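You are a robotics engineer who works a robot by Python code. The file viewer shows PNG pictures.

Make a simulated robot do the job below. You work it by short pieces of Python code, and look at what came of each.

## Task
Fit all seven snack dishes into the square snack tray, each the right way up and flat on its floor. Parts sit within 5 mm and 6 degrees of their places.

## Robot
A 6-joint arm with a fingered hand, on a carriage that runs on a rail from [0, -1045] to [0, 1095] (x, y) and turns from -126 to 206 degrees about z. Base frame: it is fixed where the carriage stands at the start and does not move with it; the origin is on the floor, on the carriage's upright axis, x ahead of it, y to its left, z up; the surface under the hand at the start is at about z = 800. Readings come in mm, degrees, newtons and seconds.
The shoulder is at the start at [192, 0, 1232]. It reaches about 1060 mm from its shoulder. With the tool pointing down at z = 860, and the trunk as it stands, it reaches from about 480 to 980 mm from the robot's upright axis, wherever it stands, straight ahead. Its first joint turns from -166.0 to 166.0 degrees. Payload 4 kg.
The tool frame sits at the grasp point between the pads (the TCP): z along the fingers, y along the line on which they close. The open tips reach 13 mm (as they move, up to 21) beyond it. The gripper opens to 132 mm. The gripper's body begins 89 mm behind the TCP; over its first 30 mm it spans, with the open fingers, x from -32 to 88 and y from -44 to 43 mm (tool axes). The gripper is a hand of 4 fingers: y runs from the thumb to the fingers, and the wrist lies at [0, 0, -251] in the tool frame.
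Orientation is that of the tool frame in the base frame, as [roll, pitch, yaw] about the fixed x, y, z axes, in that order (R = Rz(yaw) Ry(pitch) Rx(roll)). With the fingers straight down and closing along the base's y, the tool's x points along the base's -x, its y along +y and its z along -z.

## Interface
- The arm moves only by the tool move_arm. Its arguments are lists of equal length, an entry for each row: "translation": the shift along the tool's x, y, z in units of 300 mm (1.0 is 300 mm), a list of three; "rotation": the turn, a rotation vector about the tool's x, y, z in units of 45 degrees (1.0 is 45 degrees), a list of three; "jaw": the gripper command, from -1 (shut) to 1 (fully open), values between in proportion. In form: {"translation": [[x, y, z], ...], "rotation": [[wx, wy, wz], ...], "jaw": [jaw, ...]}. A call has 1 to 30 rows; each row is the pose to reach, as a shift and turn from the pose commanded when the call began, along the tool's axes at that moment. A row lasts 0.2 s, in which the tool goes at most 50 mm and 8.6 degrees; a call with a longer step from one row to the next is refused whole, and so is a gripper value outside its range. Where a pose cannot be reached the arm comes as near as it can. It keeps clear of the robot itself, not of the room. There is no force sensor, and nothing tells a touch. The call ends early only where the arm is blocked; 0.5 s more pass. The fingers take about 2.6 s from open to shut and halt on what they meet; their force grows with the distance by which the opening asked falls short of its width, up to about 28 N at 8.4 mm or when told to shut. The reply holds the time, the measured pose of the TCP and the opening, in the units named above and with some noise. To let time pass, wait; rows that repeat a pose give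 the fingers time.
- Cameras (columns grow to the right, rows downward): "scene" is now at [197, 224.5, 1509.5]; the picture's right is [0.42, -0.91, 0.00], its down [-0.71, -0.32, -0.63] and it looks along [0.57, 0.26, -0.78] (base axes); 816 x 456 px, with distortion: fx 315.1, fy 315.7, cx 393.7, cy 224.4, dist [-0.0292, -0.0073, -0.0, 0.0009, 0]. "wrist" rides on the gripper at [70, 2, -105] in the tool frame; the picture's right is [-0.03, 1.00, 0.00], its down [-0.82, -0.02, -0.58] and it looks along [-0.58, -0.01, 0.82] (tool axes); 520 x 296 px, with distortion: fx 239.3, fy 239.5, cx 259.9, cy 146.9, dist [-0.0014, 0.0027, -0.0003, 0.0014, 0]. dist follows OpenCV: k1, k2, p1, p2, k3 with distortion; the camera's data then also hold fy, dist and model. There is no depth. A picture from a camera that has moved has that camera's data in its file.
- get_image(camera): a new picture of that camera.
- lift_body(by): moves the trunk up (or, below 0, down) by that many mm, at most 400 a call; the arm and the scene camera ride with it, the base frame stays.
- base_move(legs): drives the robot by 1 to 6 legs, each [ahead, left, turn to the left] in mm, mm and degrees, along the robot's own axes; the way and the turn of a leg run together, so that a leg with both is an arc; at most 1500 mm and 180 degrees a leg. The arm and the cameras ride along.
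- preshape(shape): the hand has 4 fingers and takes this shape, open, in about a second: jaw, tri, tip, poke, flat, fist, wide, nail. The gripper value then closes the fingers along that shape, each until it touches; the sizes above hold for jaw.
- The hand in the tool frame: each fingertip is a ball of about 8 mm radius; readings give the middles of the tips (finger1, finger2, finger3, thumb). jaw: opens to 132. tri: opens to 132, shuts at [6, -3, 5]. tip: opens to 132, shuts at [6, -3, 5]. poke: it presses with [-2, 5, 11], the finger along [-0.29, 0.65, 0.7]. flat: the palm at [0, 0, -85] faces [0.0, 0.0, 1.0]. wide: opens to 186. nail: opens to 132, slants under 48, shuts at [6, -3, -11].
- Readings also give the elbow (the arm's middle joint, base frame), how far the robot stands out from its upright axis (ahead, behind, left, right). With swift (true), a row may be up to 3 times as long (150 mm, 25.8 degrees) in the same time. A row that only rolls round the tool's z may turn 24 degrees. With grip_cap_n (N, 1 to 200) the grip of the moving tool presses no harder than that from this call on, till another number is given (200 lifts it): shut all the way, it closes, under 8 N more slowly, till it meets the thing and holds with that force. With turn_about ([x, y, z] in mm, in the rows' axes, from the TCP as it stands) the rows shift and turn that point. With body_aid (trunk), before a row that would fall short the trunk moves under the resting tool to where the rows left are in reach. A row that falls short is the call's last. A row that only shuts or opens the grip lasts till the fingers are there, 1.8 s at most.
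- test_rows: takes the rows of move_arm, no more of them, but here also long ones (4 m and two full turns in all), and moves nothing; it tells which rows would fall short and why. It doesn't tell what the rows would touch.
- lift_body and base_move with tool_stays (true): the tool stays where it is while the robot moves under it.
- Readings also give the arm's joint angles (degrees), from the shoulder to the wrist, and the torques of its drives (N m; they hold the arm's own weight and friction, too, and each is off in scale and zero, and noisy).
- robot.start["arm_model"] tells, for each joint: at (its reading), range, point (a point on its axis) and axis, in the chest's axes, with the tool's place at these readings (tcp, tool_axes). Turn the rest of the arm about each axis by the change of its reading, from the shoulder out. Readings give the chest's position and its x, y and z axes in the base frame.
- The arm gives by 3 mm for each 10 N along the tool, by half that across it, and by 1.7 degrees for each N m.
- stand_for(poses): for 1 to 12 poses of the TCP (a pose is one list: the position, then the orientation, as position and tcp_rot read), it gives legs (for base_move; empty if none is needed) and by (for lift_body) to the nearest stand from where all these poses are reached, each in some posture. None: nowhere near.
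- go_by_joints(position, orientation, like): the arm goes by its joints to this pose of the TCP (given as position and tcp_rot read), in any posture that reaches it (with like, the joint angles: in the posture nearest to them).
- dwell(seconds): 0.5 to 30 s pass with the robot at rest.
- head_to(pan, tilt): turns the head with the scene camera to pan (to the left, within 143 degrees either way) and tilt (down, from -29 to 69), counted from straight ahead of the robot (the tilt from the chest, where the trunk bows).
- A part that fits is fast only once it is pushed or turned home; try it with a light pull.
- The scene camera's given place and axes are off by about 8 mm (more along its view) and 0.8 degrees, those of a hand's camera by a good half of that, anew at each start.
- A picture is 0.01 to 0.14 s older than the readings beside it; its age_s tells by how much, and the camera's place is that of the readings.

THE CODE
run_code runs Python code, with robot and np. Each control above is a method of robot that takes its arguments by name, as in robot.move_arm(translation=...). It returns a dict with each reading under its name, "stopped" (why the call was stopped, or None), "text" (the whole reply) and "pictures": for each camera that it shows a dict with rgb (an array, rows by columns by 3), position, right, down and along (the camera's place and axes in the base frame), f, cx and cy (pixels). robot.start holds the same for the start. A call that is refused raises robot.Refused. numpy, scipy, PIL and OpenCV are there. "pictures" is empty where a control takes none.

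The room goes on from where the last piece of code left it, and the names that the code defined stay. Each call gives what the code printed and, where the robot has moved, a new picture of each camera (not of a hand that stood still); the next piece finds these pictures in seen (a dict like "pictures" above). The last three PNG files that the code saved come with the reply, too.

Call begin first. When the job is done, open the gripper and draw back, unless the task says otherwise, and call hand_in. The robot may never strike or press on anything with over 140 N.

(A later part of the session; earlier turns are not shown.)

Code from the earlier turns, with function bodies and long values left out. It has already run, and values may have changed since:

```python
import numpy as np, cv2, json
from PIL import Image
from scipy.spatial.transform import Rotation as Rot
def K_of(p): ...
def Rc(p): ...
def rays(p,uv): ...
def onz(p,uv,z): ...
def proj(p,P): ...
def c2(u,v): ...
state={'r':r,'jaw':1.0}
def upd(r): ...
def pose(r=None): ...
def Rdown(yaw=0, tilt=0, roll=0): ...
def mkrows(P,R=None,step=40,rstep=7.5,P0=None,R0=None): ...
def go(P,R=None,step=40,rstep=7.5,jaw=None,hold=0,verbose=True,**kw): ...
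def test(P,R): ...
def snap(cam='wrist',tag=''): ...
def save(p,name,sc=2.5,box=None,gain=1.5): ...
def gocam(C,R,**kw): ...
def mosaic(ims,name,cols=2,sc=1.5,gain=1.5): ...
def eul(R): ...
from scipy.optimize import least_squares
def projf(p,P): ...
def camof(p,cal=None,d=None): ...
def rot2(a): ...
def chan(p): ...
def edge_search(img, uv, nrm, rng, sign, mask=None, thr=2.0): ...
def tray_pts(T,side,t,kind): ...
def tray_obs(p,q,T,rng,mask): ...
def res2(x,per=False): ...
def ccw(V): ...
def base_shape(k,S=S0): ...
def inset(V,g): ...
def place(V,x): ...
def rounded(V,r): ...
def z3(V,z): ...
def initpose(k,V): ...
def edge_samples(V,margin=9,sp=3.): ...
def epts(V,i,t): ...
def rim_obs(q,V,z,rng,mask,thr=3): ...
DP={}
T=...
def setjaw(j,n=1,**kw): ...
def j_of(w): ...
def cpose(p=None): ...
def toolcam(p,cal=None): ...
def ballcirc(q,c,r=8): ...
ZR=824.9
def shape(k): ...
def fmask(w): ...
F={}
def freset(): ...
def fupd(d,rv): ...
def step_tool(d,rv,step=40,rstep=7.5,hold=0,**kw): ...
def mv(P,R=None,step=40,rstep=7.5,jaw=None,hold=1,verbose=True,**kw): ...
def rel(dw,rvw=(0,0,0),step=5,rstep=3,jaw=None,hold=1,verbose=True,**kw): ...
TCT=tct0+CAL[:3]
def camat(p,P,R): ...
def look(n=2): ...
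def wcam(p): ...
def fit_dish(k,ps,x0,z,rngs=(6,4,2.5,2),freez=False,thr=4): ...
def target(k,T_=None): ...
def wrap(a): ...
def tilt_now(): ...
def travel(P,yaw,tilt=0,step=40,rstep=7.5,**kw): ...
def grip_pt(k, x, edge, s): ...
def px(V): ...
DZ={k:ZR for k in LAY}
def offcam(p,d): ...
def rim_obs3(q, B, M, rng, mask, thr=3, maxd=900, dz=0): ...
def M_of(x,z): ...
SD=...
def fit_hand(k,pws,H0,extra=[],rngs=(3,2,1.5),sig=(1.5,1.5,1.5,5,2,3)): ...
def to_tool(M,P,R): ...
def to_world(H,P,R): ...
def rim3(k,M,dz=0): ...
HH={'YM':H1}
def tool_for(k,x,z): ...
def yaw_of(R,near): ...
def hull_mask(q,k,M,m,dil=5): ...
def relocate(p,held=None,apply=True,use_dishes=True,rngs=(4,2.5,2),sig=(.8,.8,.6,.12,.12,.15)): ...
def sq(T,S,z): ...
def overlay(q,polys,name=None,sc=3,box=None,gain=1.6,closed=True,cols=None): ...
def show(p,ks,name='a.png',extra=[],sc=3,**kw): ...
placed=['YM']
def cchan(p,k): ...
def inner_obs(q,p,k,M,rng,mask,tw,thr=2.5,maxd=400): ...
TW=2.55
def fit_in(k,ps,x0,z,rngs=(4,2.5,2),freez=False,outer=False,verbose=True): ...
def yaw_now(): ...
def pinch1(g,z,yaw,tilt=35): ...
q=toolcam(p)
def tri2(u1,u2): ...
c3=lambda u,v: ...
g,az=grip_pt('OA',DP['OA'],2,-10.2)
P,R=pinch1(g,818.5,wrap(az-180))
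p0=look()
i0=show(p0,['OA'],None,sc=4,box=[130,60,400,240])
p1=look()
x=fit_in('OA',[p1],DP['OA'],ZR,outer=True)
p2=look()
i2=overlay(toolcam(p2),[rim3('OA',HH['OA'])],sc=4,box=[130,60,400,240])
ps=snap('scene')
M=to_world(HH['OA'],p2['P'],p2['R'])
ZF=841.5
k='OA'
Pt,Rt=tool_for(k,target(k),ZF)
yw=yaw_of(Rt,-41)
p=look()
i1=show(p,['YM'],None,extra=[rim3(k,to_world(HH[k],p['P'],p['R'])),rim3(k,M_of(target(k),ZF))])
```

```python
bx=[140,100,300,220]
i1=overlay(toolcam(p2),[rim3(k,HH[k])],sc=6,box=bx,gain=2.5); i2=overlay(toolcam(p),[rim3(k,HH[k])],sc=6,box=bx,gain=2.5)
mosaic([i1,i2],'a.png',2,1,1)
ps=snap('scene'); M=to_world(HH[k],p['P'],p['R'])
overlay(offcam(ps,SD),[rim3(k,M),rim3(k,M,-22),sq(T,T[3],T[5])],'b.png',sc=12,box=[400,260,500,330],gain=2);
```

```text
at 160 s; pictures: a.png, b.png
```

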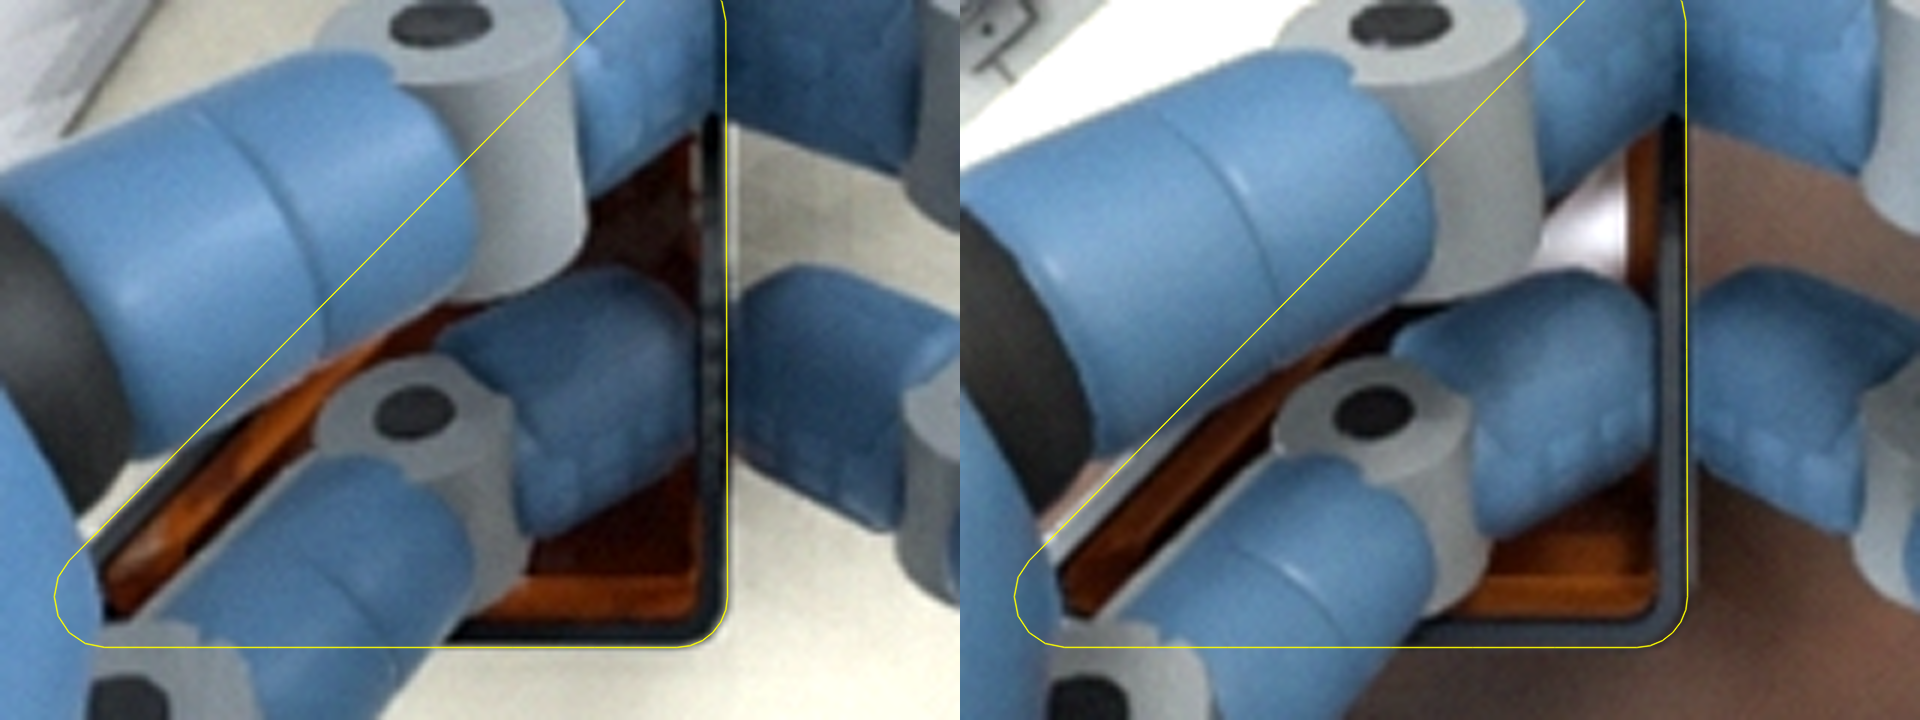

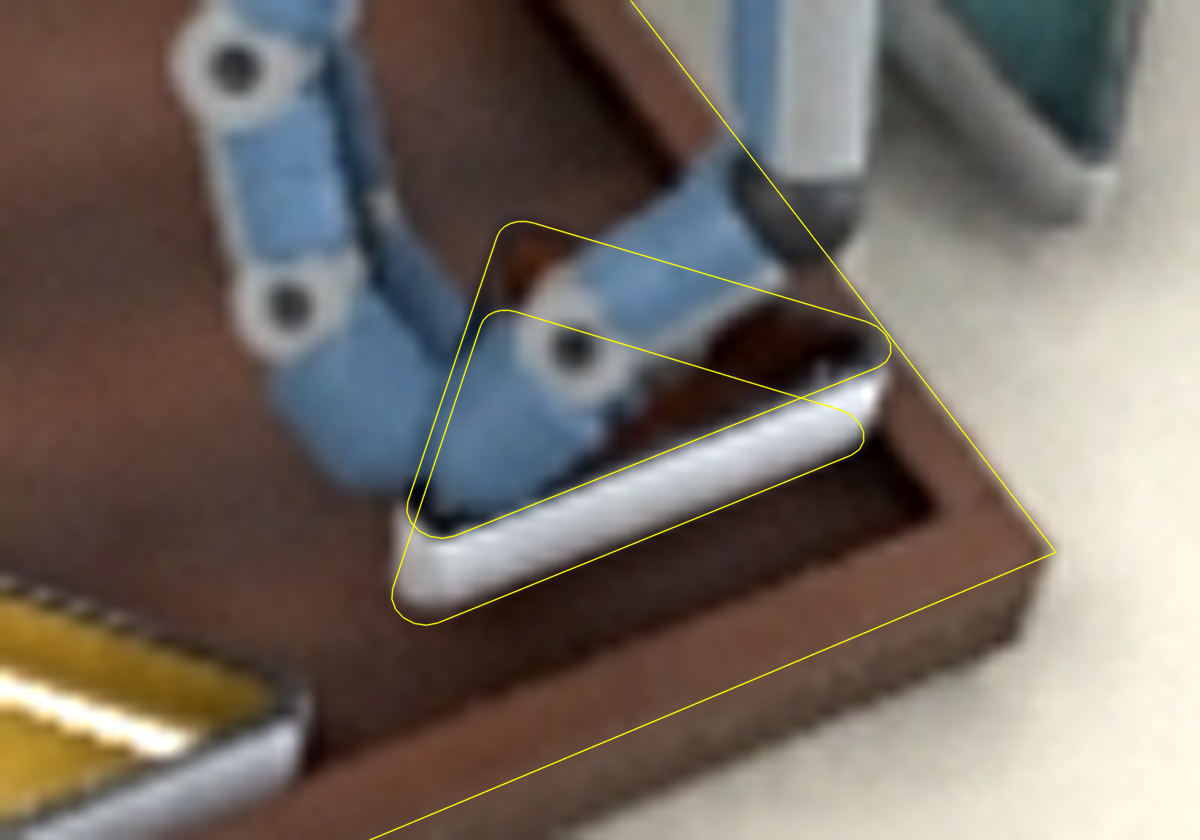

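```python
def setdown(k,Pt,Rt,off,hi=3):
    mv(Pt+[off[0],off[1],hi],Rt,step=5,hold=1)
    p=look(); relocate(p,k,use_dishes=False)
    mv(Pt+[0,0,1.8],Rt,step=2,hold=1)
    p=look(); relocate(p,k,use_dishes=False)
    e=Pt[:2]-F['P'][:2]; print('xy err',e)
    if np.linalg.norm(e)>.4: rel([*(e*.8),0],verbose=False); p=look(); relocate(p,k,use_dishes=False)
    z0=F['P'][2]
    for i in range(1,6):
        rel([0,0,-1]); p=look(); relocate(p,k,use_dishes=False); lag=F['P'][2]-(z0-i); print('   P-Pt',F['P']-Pt,'lag %.2f'%lag)
        if lag>.9: break
    return p,lag
p,lag=setdown(k,Pt,Rt,[5,2])
show(p,['YM'],extra=[rim3(k,to_world(HH[k],p['P'],p['R'])),rim3(k,M_of(target(k),ZF))]);
```

```text
at [597.35 691.27 852.81] err [ 1.86 -0.65  0.33] rot 0.03 w 0.0 tq -18.15 t 161.1
reloc [-1.09  0.42  0.14  0.02  0.01  0.01] sd [0.21 0.29 0.28] [('1o', 3), ('1i', 6), ('2o', 16), ('2i', 4), ('3i', 9)] med 0.10
at [590.48 689.91 851.3 ] err [-0.01 -0.    0.02] rot 0.04 w 0.0 tq -17.65 t 162.3
reloc [-0.57  0.42  0.08  0.01  0.    0.  ] sd [0.21 0.31 0.34] [('1i', 3), ('2o', 17), ('3i', 9)] med 0.08
xy err [ 0.57 -0.42]
reloc [ 0.39  0.06 -0.13 -0.    0.   -0.  ] sd [0.21 0.3  0.34] [('1i', 3), ('2o', 16), ('2i', 3), ('3i', 8)] med 0.04
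at [590.95 689.97 850.27] inn [ 0.76 -0.15 -0.39] w 0.0 tq -17.9 -4.72
reloc [-0.03 -0.03  0.02  0.    0.    0.01] sd [0.2  0.3  0.34] [('1i', 3), ('2o', 16), ('2i', 3), ('3i', 8)] med 0.04
   P-Pt [0.43 0.02 0.82] lag -0.02
at [591.   689.93 849.32] inn [ 0.8  -0.08  0.22] w 0.0 tq -17.75 -4.4
reloc [-0.07 -0.03  0.35  0.01 -0.01  0.  ] sd [0.2  0.3  0.37] [('1i', 3), ('2o', 16), ('2i', 3), ('3i', 8)] med 0.05
   P-Pt [ 0.44 -0.02  0.19] lag 0.36
at [591.02 689.89 848.75] inn [ 0.82 -0.07  0.8 ] w 0.0 tq -16.78 -4.55
reloc [-0.04 -0.09  0.8   0.01 -0.01  0.  ] sd [0.2 0.3 0.4] [('1i', 3), ('2o', 17), ('2i', 3), ('3i', 8)] med 0.07
   P-Pt [ 0.49 -0.11  0.07] lag 1.24
at 164 s; pictures: scene, wrist, a.png
```

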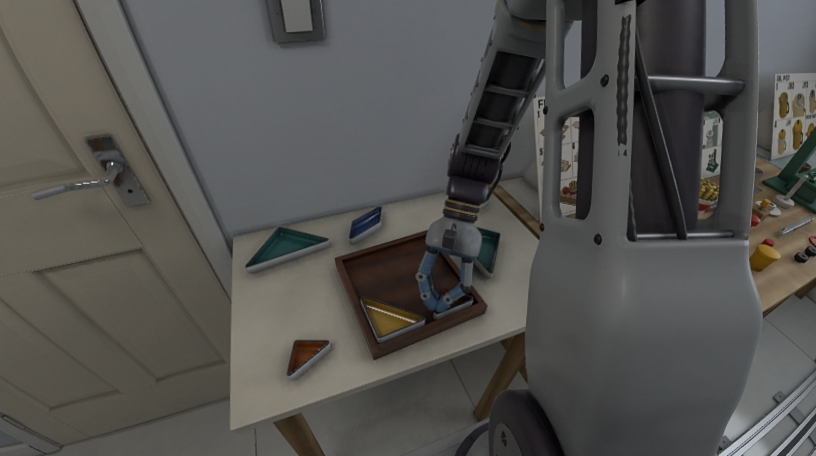

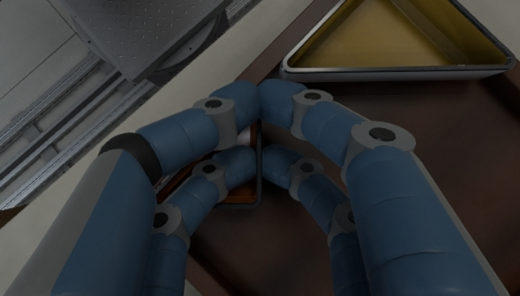

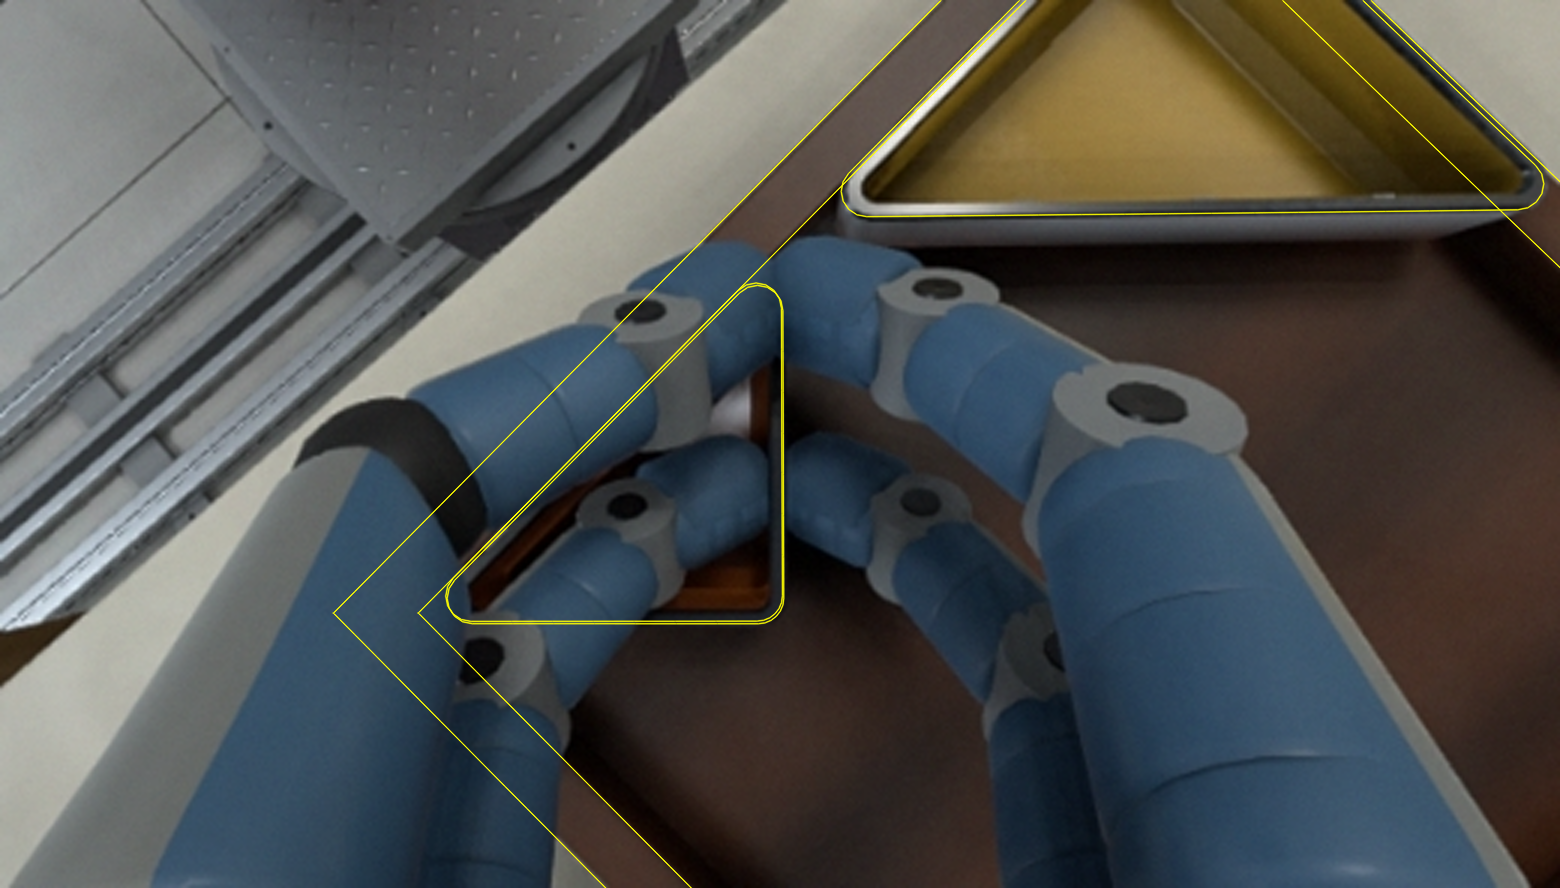

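```python
def release(k,lag,w=12):
    rel([0,0,max(0,lag-.2)],verbose=False)
    M=to_world(HH[k],F['P'],F['R']); DP[k]=np.r_[M[0][:2],np.degrees(np.arctan2(M[1][1,0],M[1][0,0]))]; DZ[k]=ZF
    setjaw(j_of(w),2)
    rel([0,0,24],step=6,verbose=False); rel([0,0,26],step=13,hold=2)
    if k not in placed: placed.append(k)
def report():
    for k in placed:
        e=DP[k]-target(k); e[2]=wrap(e[2]) if k!='RS' else (e[2]+45)%90-45
        if k=='BP': e[2]=(e[2]+90)%180-90
        print(k,'off place',e)
def survey(C=(640,722,1070),yaw=0,tilt=25,name='a.png'):
    R=Rdown(yaw,tilt); travel(np.array(C,float)-R@TCT,yaw,tilt,jaw=1,hold=3)
    if state['r']['width']<130: setjaw(1,2)
    p=look(); relocate(p,use_dishes=False)
    for k in placed:
        try: DP[k]=fit_in(k,[p],DP[k],DZ[k])[:3]
        except Exception as ex: print(k,'fit failed',ex)
    report(); show(p,placed,name); return p
DZ['YM']=ZF
release(k,lag)
p=survey()
k='RS'; g,az=grip_pt(k,DP[k],2,0); yaw=wrap(az); print(g,yaw)
travel([760,560,930],yaw,0,jaw=j_of(14)); travel([*g,900],yaw,0); mv([*g,858],Rdown(yaw),step=15,hold=2)
p=look(); x=fit_in(k,[p],DP[k],ZR,outer=True); show(p,[k],'b.png');
```

```text
jaw -0.8181818181818181 w 10.9 [[18.2, 13.4, 4.8], [-17.3, 15.0, 5.5], [-18.0, -14.7, 5.7], [17.3, -13.9, 6.3]] 
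at [591.11 689.47 900.18] inn [-0.01 -0.97 -1.09] w 11.2 tq -15.2 -5.45
at [656.39 719.03 951.8 ] err [-0.09 -0.23  0.02] rot 0.11 w 130.9 tq -15.85 t 170.6
joints [0.7, 18.4, 0.0, 117.7, -0.3, 68.9, -90.5]
reloc [ 0.5  -0.09 -0.5  -0.   -0.06  0.  ] sd [0.31 0.28 0.11] [('0o', 60), ('0i', 60), ('1o', 50), ('1i', 32), ('2o', 52), ('2i', 5), ('3o', 60), ('3i', 60)] med 0.06
YM [594.45 784.54  49.09 841.5 ] n [array([29, 24, 24])] med 0.29 chg [-0.19  0.51 -0.21]
OA [587.52 665.65 -85.86 841.5 ] n [array([23, 15, 14])] med 0.09 chg [-0.25 -0.21  0.04]
YM off place [-0.97  0.78 -0.06]
OA off place [ 0.3  -0.31 -0.01]
[844.17 432.63] -64.24291630032477
at [760.83 560.18 929.42] err [ 0.83  0.18 -0.58] rot 0.25 w 13.9 tq -17.56 t 174.2
joints [19.6, 21.2, 0.0, 112.8, 0.2, 46.1, -45.3]
at [845.36 432.55 899.96] err [ 1.19 -0.08 -0.04] rot 0.21 w 13.9 tq -25.47 t 175.7
joints [28.2, 37.8, 0.0, 88.7, 0.1, 53.6, -53.9]
at [843.81 432.96 858.78] err [-0.36  0.33  0.78] rot 0.25 w 13.9 tq -24.97 t 176.7
RS [874.43 446.5  115.52 824.9 ] n [array([ 7, 17, 17,  1]), array([ 7, 16, 16,  0])] med 0.10 chg [ 0.9  -0.29 -0.23]
at 177 s; pictures: scene, wrist, a.png, b.png
```

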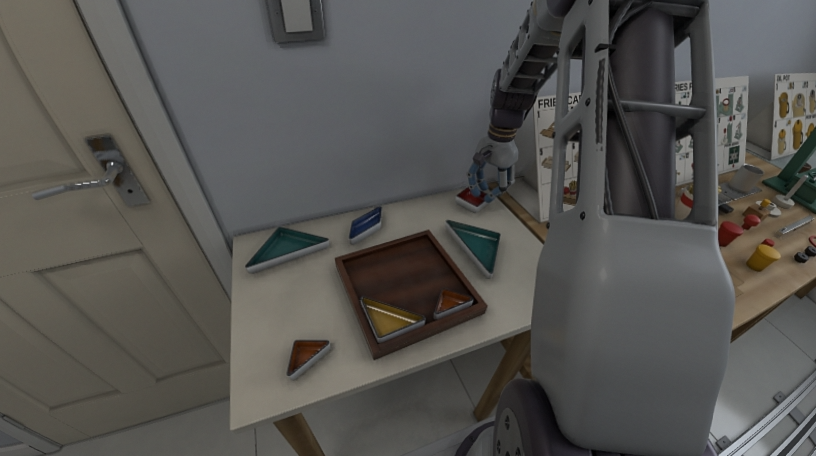

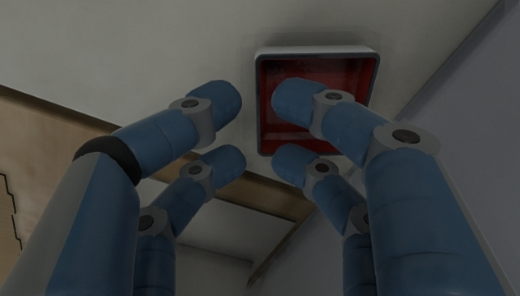

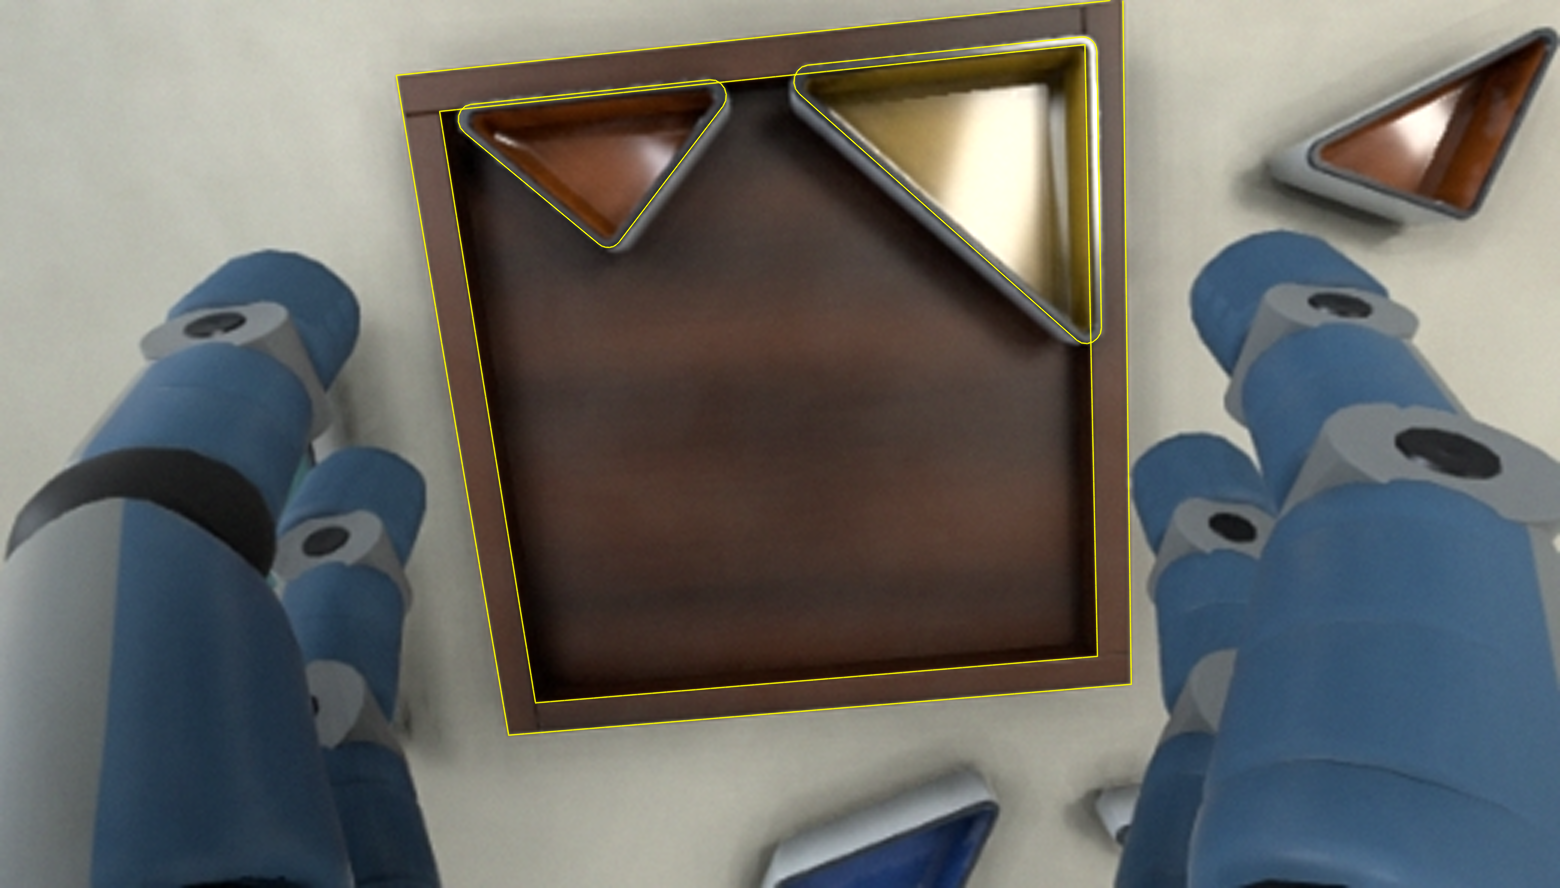

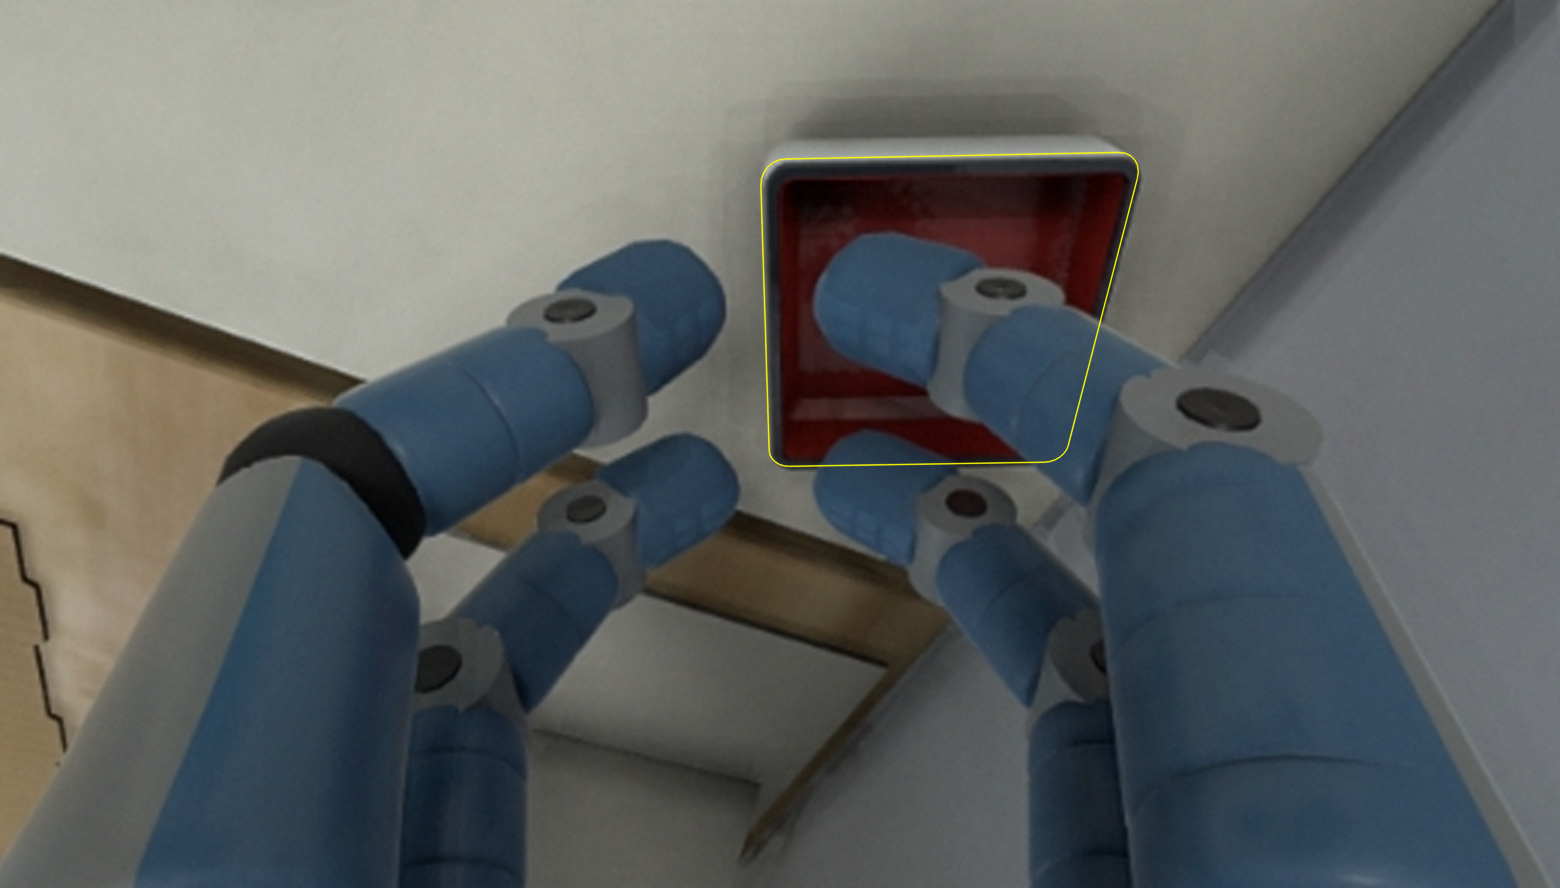

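```python
def grab2(k,edge,s_,near,z=822.3,box=[110,0,430,240]):
    g,az=grip_pt(k,DP[k],edge,s_); yaw=near+((az-near+90)%180-90); R=Rdown(yaw)
    mv([*g,838],R,step=8,hold=1)
    p=look(); DP[k]=fit_in(k,[p],DP[k],ZR,outer=True)[:3]
    g,az=grip_pt(k,DP[k],edge,s_); yaw=near+((az-near+90)%180-90); R=Rdown(yaw)
    mv([*g,z],R,step=4,hold=2)
    p0=look(); DP[k]=fit_in(k,[p0],DP[k],ZR,outer=True)[:3]; i0=show(p0,[k],None,sc=3,box=box)
    setjaw(-1,2)
    p1=look(); DP[k]=fit_in(k,[p1],DP[k],ZR,outer=True)[:3]; i1=show(p1,[k],None,sc=3,box=box)
    HH[k]=to_tool(M_of(DP[k],ZR),p1['P'],p1['R'])
    rel([0,0,15],step=5,hold=2)
    p2=look(); i2=overlay(toolcam(p2),[rim3(k,HH[k])],sc=3,box=box)
    ps=snap('scene'); M=to_world(HH[k],p2['P'],p2['R']); qs=offcam(ps,SD); c=projf(qs,M[0])[0].astype(int)
    i3=overlay(qs,[rim3(k,M),rim3(k,M,-22)],sc=8,box=[c[0]-60,c[1]-45,c[0]+60,c[1]+45])
    mosaic([i0,i1,i2,cv2.resize(i3,i0.shape[1::-1])],'a.png',2,.9,1)
    return p1,p2
DP[k]=x[:3]
p1,p2=grab2('RS',2,0,-64)
```

```text
at [844.93 432.44 837.81] err [-0.08 -0.02 -0.19] rot 0.13 w 13.9 tq -26.45 t 177.9
RS [874.02 446.48 115.49 824.9 ] n [array([ 6, 17, 17,  0]), array([ 6, 16, 15,  1])] med 0.23 chg [-0.41 -0.02 -0.03]
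at [844.32 432.34 822.35] err [-0.28 -0.11  0.05] rot 0.09 w 13.9 tq -26.16 t 179.3
RS [874.09 446.91 115.46 824.9 ] n [array([ 5, 10, 17,  3]), array([ 4, 15, 16,  5])] med 0.38 chg [ 0.07  0.43 -0.04]
jaw -1 w 0.4 [[17.9, 7.3, 5.5], [-18.1, 6.6, 3.5], [-18.2, -6.9, 3.7], [17.9, -5.7, 3.9]] 
RS [874.92 447.28 115.79 824.9 ] n [array([ 5, 12,  5,  0]), array([ 5, 15,  4,  0])] med 0.30 chg [0.83 0.37 0.34]
at [843.96 432.4  837.08] inn [-1.54  0.26 -1.13] w 1.0 tq -26.37 -8.71
at 182 s; pictures: scene, wrist, a.png
```

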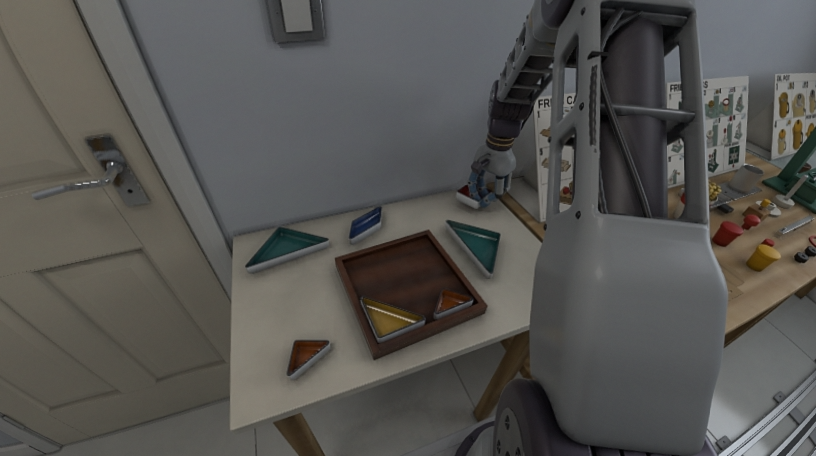

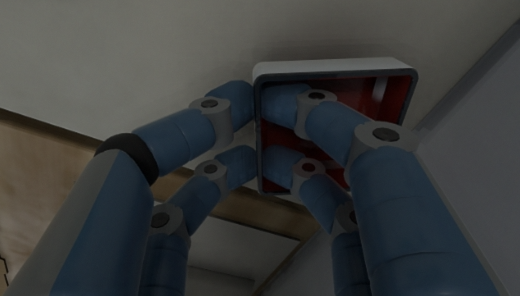

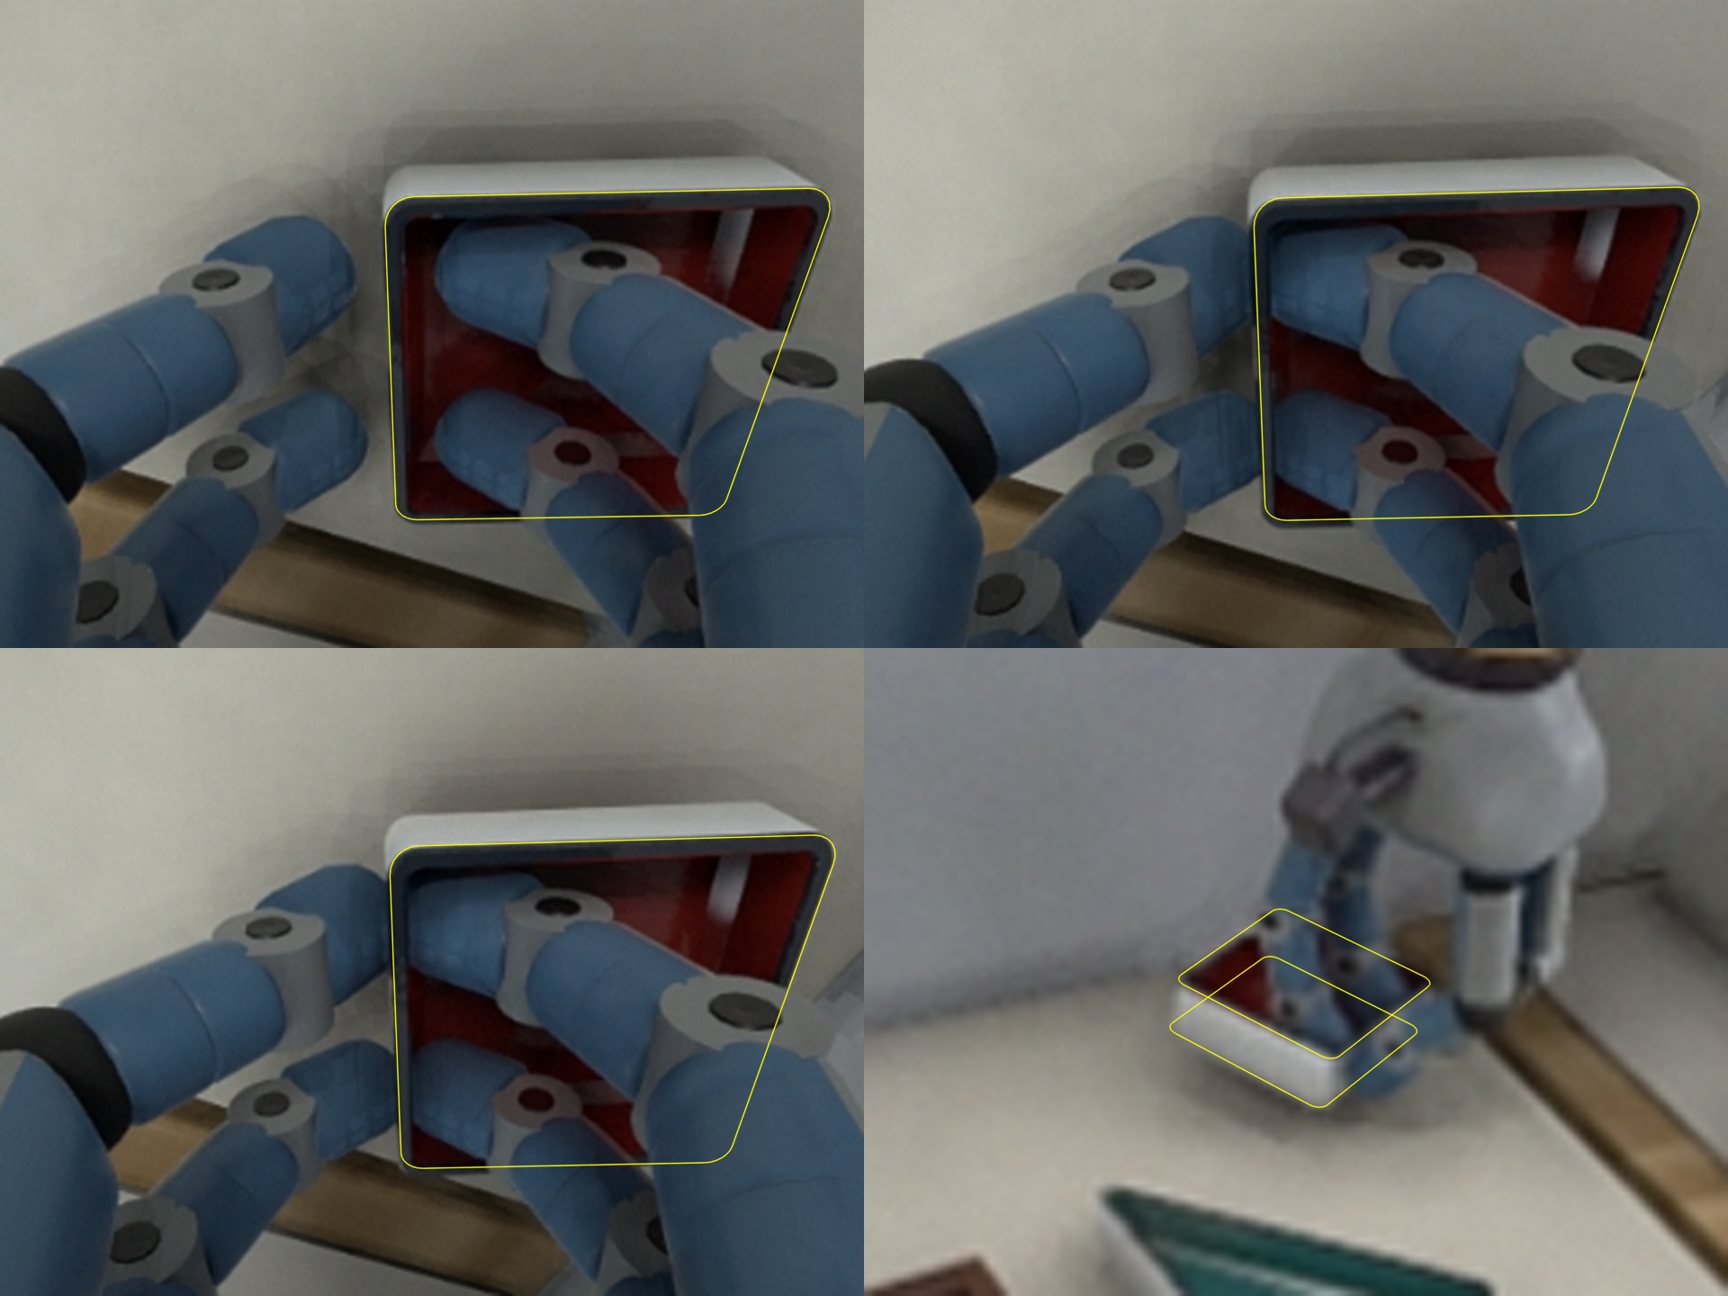

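```python
def fit_hand(k,pws,H0,rngs=(3,2,1.5),sig=(1.5,1.5,1.5,1.5,1,3),outer=True):
    B=shape(k); d=np.zeros(6)
    def H(d): return H0[0]+d[:3],Rot.from_rotvec(np.radians(d[3:])).as_matrix()@H0[1]
    for rng in rngs:
        ob=[]
        for p in pws:
            q=toolcam(p)
            if outer: ob.append((q,1,rim_obs3(q,B,H(d),rng,p['mask'],thr=5)))
            ob.append((q,.8,inner_obs(q,p,k,H(d),rng,p['mask'],TW)))
        ob=[o for o in ob if o[2] is not None]
        def rs(d):
            t_,R_=H(d); return np.concatenate([d/np.array(sig)]+[((projf(q,o[0]@R_.T+t_)-o[1])*o[2]).sum(1)/.9*w for q,w,o in ob])
        f=least_squares(rs,d,loss='soft_l1',f_scale=.7); d=f.x
    print('in hand change',d,'sd',np.sqrt(np.diag(np.linalg.inv(f.jac.T@f.jac))),'n',[np.bincount(o[2][3]) for o in ob],'med %.2f'%(np.median(np.abs(f.fun))*.9))
    return H(d)
k='RS'; H=fit_hand(k,[p2],HH[k]); HH[k]=H
tg=target(k); cand=[tg+[0,0,90*i] for i in range(4)]
tg=min(cand,key=lambda c:abs(wrap(c[2]-(DP[k][2]+113.4))))
Pt,Rt=tool_for(k,tg,ZF); yw=yaw_of(Rt,49); print(tg,Pt,yw,Rt[:,2])
rel([0,0,50],step=15)
travel([760,560,895],-20,0,step=30)
travel([Pt[0]+8,Pt[1],890],yw,0,step=30)
mv(Pt+[7,0.5,28],Rt,step=10,hold=2)
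p=look(); relocate(p,k,use_dishes=False); fit_hand(k,[p],HH[k],outer=False)
show(p,placed,extra=[rim3(k,to_world(HH[k],p['P'],p['R']))]);
```

```text
in hand change [ 0.26 -0.25 -0.78  1.03 -0.54 -0.22] sd [0.27 0.16 0.47 1.28 0.88 0.48] n [array([ 5, 14,  5,  2]), array([ 5, 12,  6,  2])] med 0.15
[ 616.91  718.35 -130.85] [642.59 696.45 837.55] 48.63345256302691 [-0.02  0.01 -1.  ]
at [844.15 432.24 887.14] inn [ 0.72 -0.58  0.21] w 1.0 tq -25.43 -8.82
at [761.1  559.63 896.08] err [ 1.1  -0.37  1.08] rot 0.16 w 1.0 tq -18.93 t 185.1
joints [19.6, 24.0, 0.0, 114.6, -0.2, 41.4, -89.6]
at [648.36 696.9  890.96] err [-2.22  0.45  0.96] rot 0.16 w 1.0 tq -11.38 t 187.4
joints [4.3, 10.7, 0.0, 137.9, -0.3, 31.5, -142.6]
at [650.41 697.11 865.09] err [ 0.82  0.16 -0.46] rot 0.09 w 1.0 tq -12.7 t 188.6
reloc [ 1.12  0.1  -0.79  0.04  0.02 -0.06] sd [0.19 0.17 0.2 ] [('0o', 29), ('0i', 26), ('1o', 21), ('1i', 20), ('2o', 31), ('2i', 5), ('3o', 33), ('3i', 37)] med 0.13
in hand change [-0.5   0.17  0.61  0.65 -0.48  0.78] sd [0.35 0.26 0.58 1.35 0.99 0.8 ] n [array([5, 8, 5, 2])] med 0.21
at 189 s; pictures: scene, wrist, a.png
```

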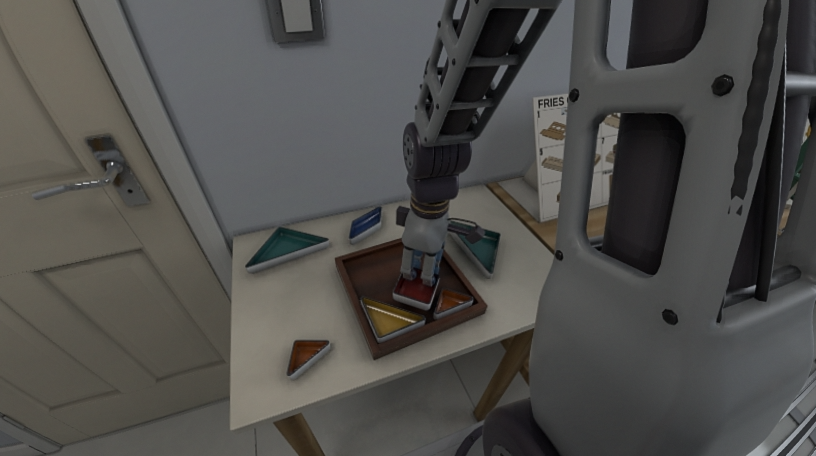

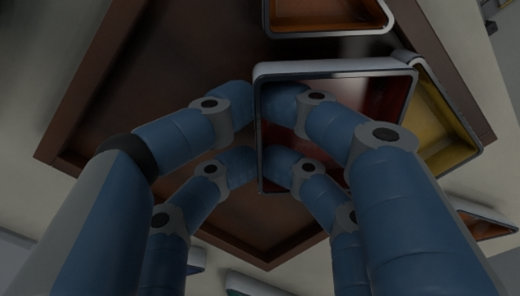

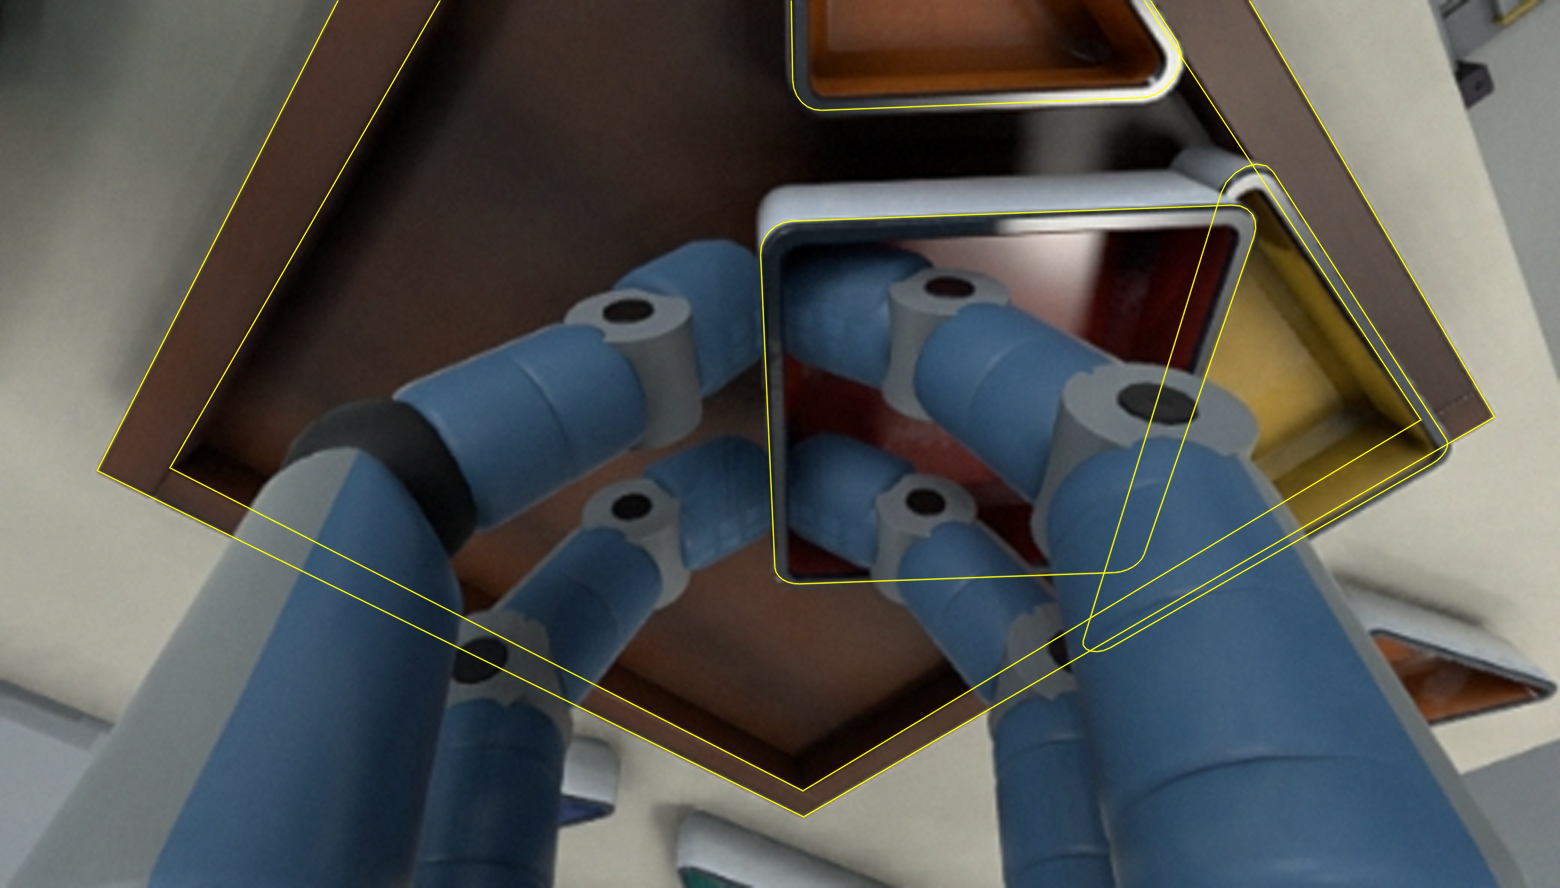

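```python
Pt=Pt+[-.3,.3,0]
p,lag=setdown(k,Pt,Rt,[7,.5])
show(p,placed,extra=[rim3(k,to_world(HH[k],p['P'],p['R']))]);
```

```text
at [649.2  697.17 840.49] err [-0.09 -0.08 -0.07] rot 0.07 w 0.9 tq -14.33 t 190.0
reloc [-0.1   0.14 -0.3   0.01  0.13  0.26] sd [0.25 0.15 0.27] [('0o', 25), ('0i', 27), ('1o', 17), ('1i', 21), ('2o', 29), ('2i', 5), ('3o', 32), ('3i', 38)] med 0.15
at [642.35 696.62 839.38] err [ 0.06 -0.13  0.03] rot 0.03 w 1.0 tq -13.89 t 191.1
reloc [ 0.38 -0.47 -0.14  0.04  0.03 -0.13] sd [0.14 0.13 0.19] [('0o', 21), ('0i', 26), ('1o', 16), ('1i', 22), ('2o', 34), ('2i', 5), ('3o', 34), ('3i', 36)] med 0.16
xy err [-0.44  0.6 ]
reloc [-0.38  0.71 -0.1   0.    0.03  0.01] sd [0.14 0.13 0.18] [('0o', 21), ('0i', 26), ('1o', 17), ('1i', 23), ('2o', 34), ('2i', 4), ('3o', 32), ('3i', 39)] med 0.15
at [641.98 697.51 838.16] inn [ 0.56  0.34 -0.01] w 0.9 tq -14.39 -4.78
reloc [-0.01  0.03 -0.09  0.01  0.02  0.01] sd [0.14 0.13 0.18] [('0o', 20), ('0i', 26), ('1o', 16), ('1i', 22), ('2o', 34), ('2i', 3), ('3o', 30), ('3i', 36)] med 0.14
   P-Pt [-0.31  0.79  0.52] lag -0.09
at [642.03 697.57 837.18] inn [0.53 0.3  1.  ] w 1.0 tq -12.38 -4.59
reloc [-0.12  0.05  0.78  0.04  0.    0.01] sd [0.14 0.13 0.18] [('0o', 20), ('0i', 26), ('1o', 16), ('1i', 22), ('2o', 34), ('2i', 3), ('3o', 30), ('3i', 39)] med 0.15
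   P-Pt [-0.38  0.87  0.4 ] lag 0.79
at [641.97 697.64 837.07] inn [0.58 0.22 1.12] w 1.0 tq -12.62 -4.36
reloc [-0.09 -0.03  0.82  0.01  0.   -0.  ] sd [0.14 0.13 0.18] [('0o', 20), ('0i', 26), ('1o', 16), ('1i', 22), ('2o', 34), ('2i', 4), ('3o', 30), ('3i', 37)] med 0.14
   P-Pt [-0.41  0.86  0.33] lag 1.72
at 193 s; pictures: scene, wrist, a.png
```

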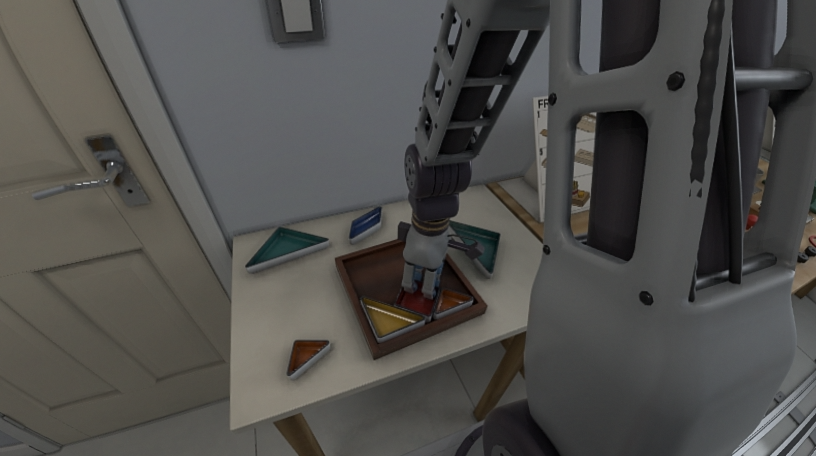

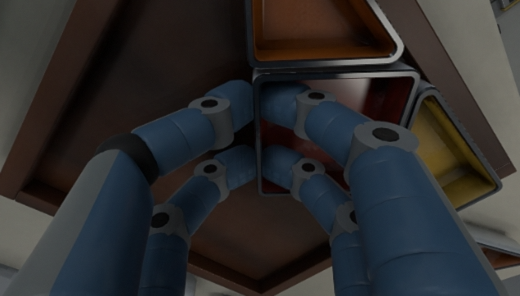

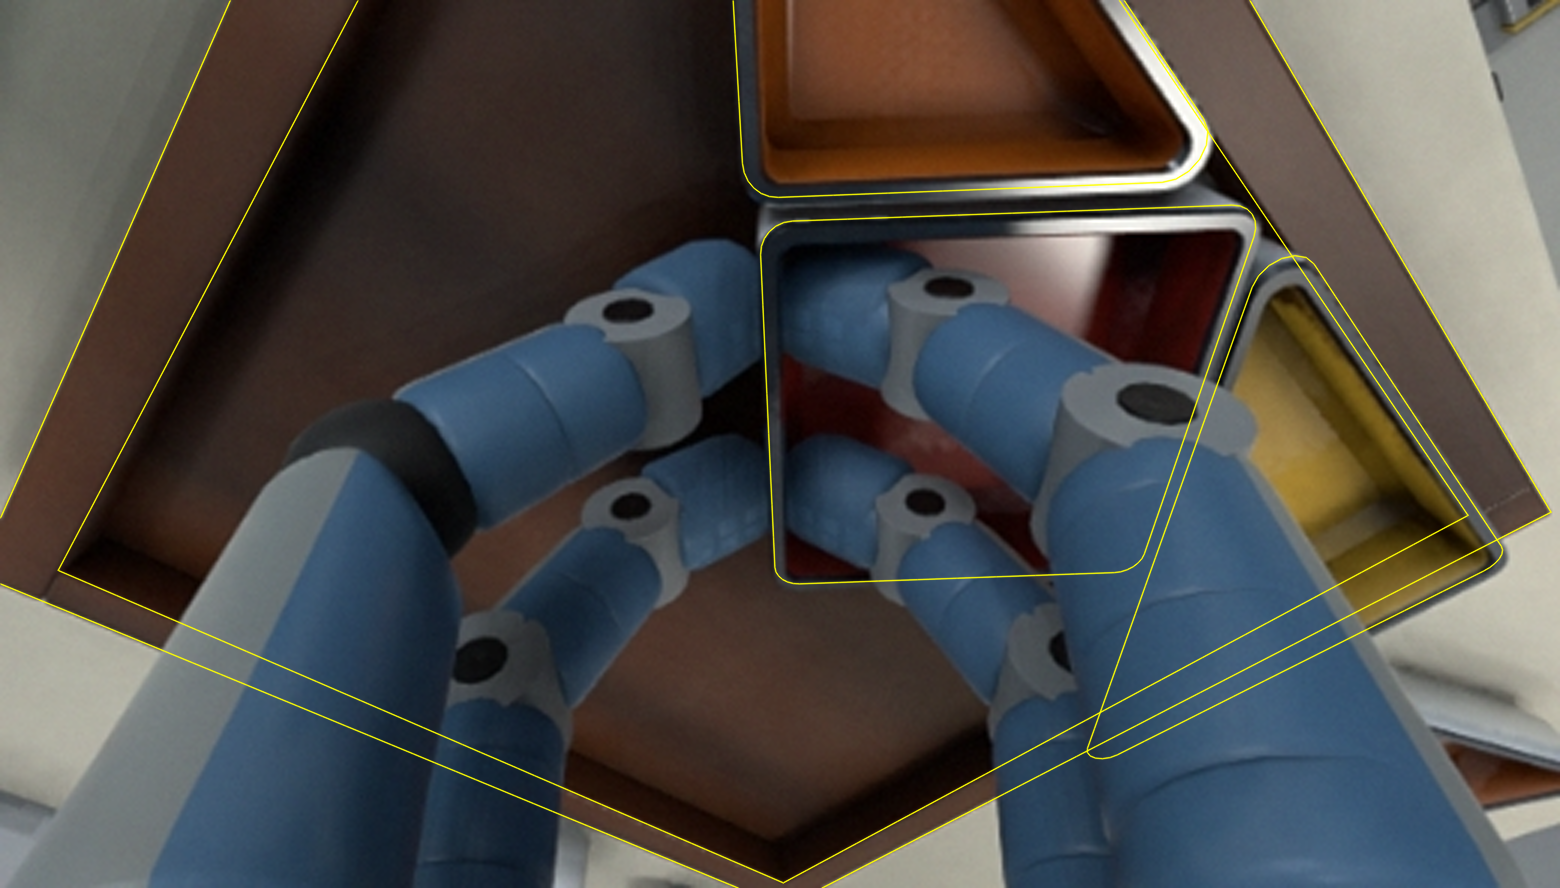

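```python
release(k,lag)
p=survey()
k='GA'; g,az=grip_pt(k,DP[k],1,21); yaw=wrap(az); print(g,yaw)
travel([*g,920],yaw,0,jaw=j_of(14),hold=4); mv([*g,870],Rdown(yaw),step=15,hold=2)
p=look(); x=fit_in(k,[p],DP[k],ZR,outer=True); show(p,[k],'b.png');
```

```text
jaw -0.8181818181818181 w 11.3 [[17.5, 13.8, 4.6], [-17.7, 14.2, 4.8], [-18.2, -13.6, 4.5], [18.3, -14.6, 5.2]] 
at [641.72 697.43 889.26] inn [-0.19 -0.03 -0.69] w 12.0 tq -10.94 -6.52
at [656.51 719.58 951.09] err [ 0.04  0.32 -0.69] rot 0.12 w 132.2 tq -16.42 t 201.1
joints [0.5, 18.6, 0.0, 117.7, -0.3, 68.8, -90.3]
reloc [-0.2   0.43 -1.17 -0.02 -0.01 -0.03] sd [0.26 0.28 0.11] [('0o', 60), ('0i', 60), ('1o', 50), ('1i', 32), ('2o', 54), ('2i', 3), ('3o', 60), ('3i', 60)] med 0.07
YM [594.34 784.59  49.07 841.5 ] n [array([26, 24, 24])] med 0.25 chg [-0.11  0.05 -0.02]
OA [587.51 665.61 -85.84 841.5 ] n [array([23, 15, 14])] med 0.10 chg [-0.   -0.04  0.02]
RS [ 615.89  718.43 -131.43  841.5 ] n [array([17, 17, 17, 17])] med 0.13 chg [-0.32 -1.09 -0.44]
YM off place [-1.08  0.82 -0.08]
OA off place [ 0.3  -0.36  0.01]
RS off place [-1.01  0.08 -0.58]
[689.93 494.52] -41.350790036616104
at [691.07 492.46 919.83] err [ 1.14 -2.06 -0.17] rot 0.10 w 14.9 tq -16.59 t 203.8
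joints [30.7, 18.3, 0.0, 119.4, 0.0, 42.3, -79.5]
at [689.39 494.71 870.48] err [-0.54  0.19  0.48] rot 0.09 w 13.8 tq -18.0 t 205.1
GA [ 721.63  526.8  -176.38  824.9 ] n [array([23, 29,  0]), array([31, 31,  0])] med 0.23 chg [ 1.1   0.05 -0.03]
at 205 s; pictures: scene, wrist, a.png, b.png
```

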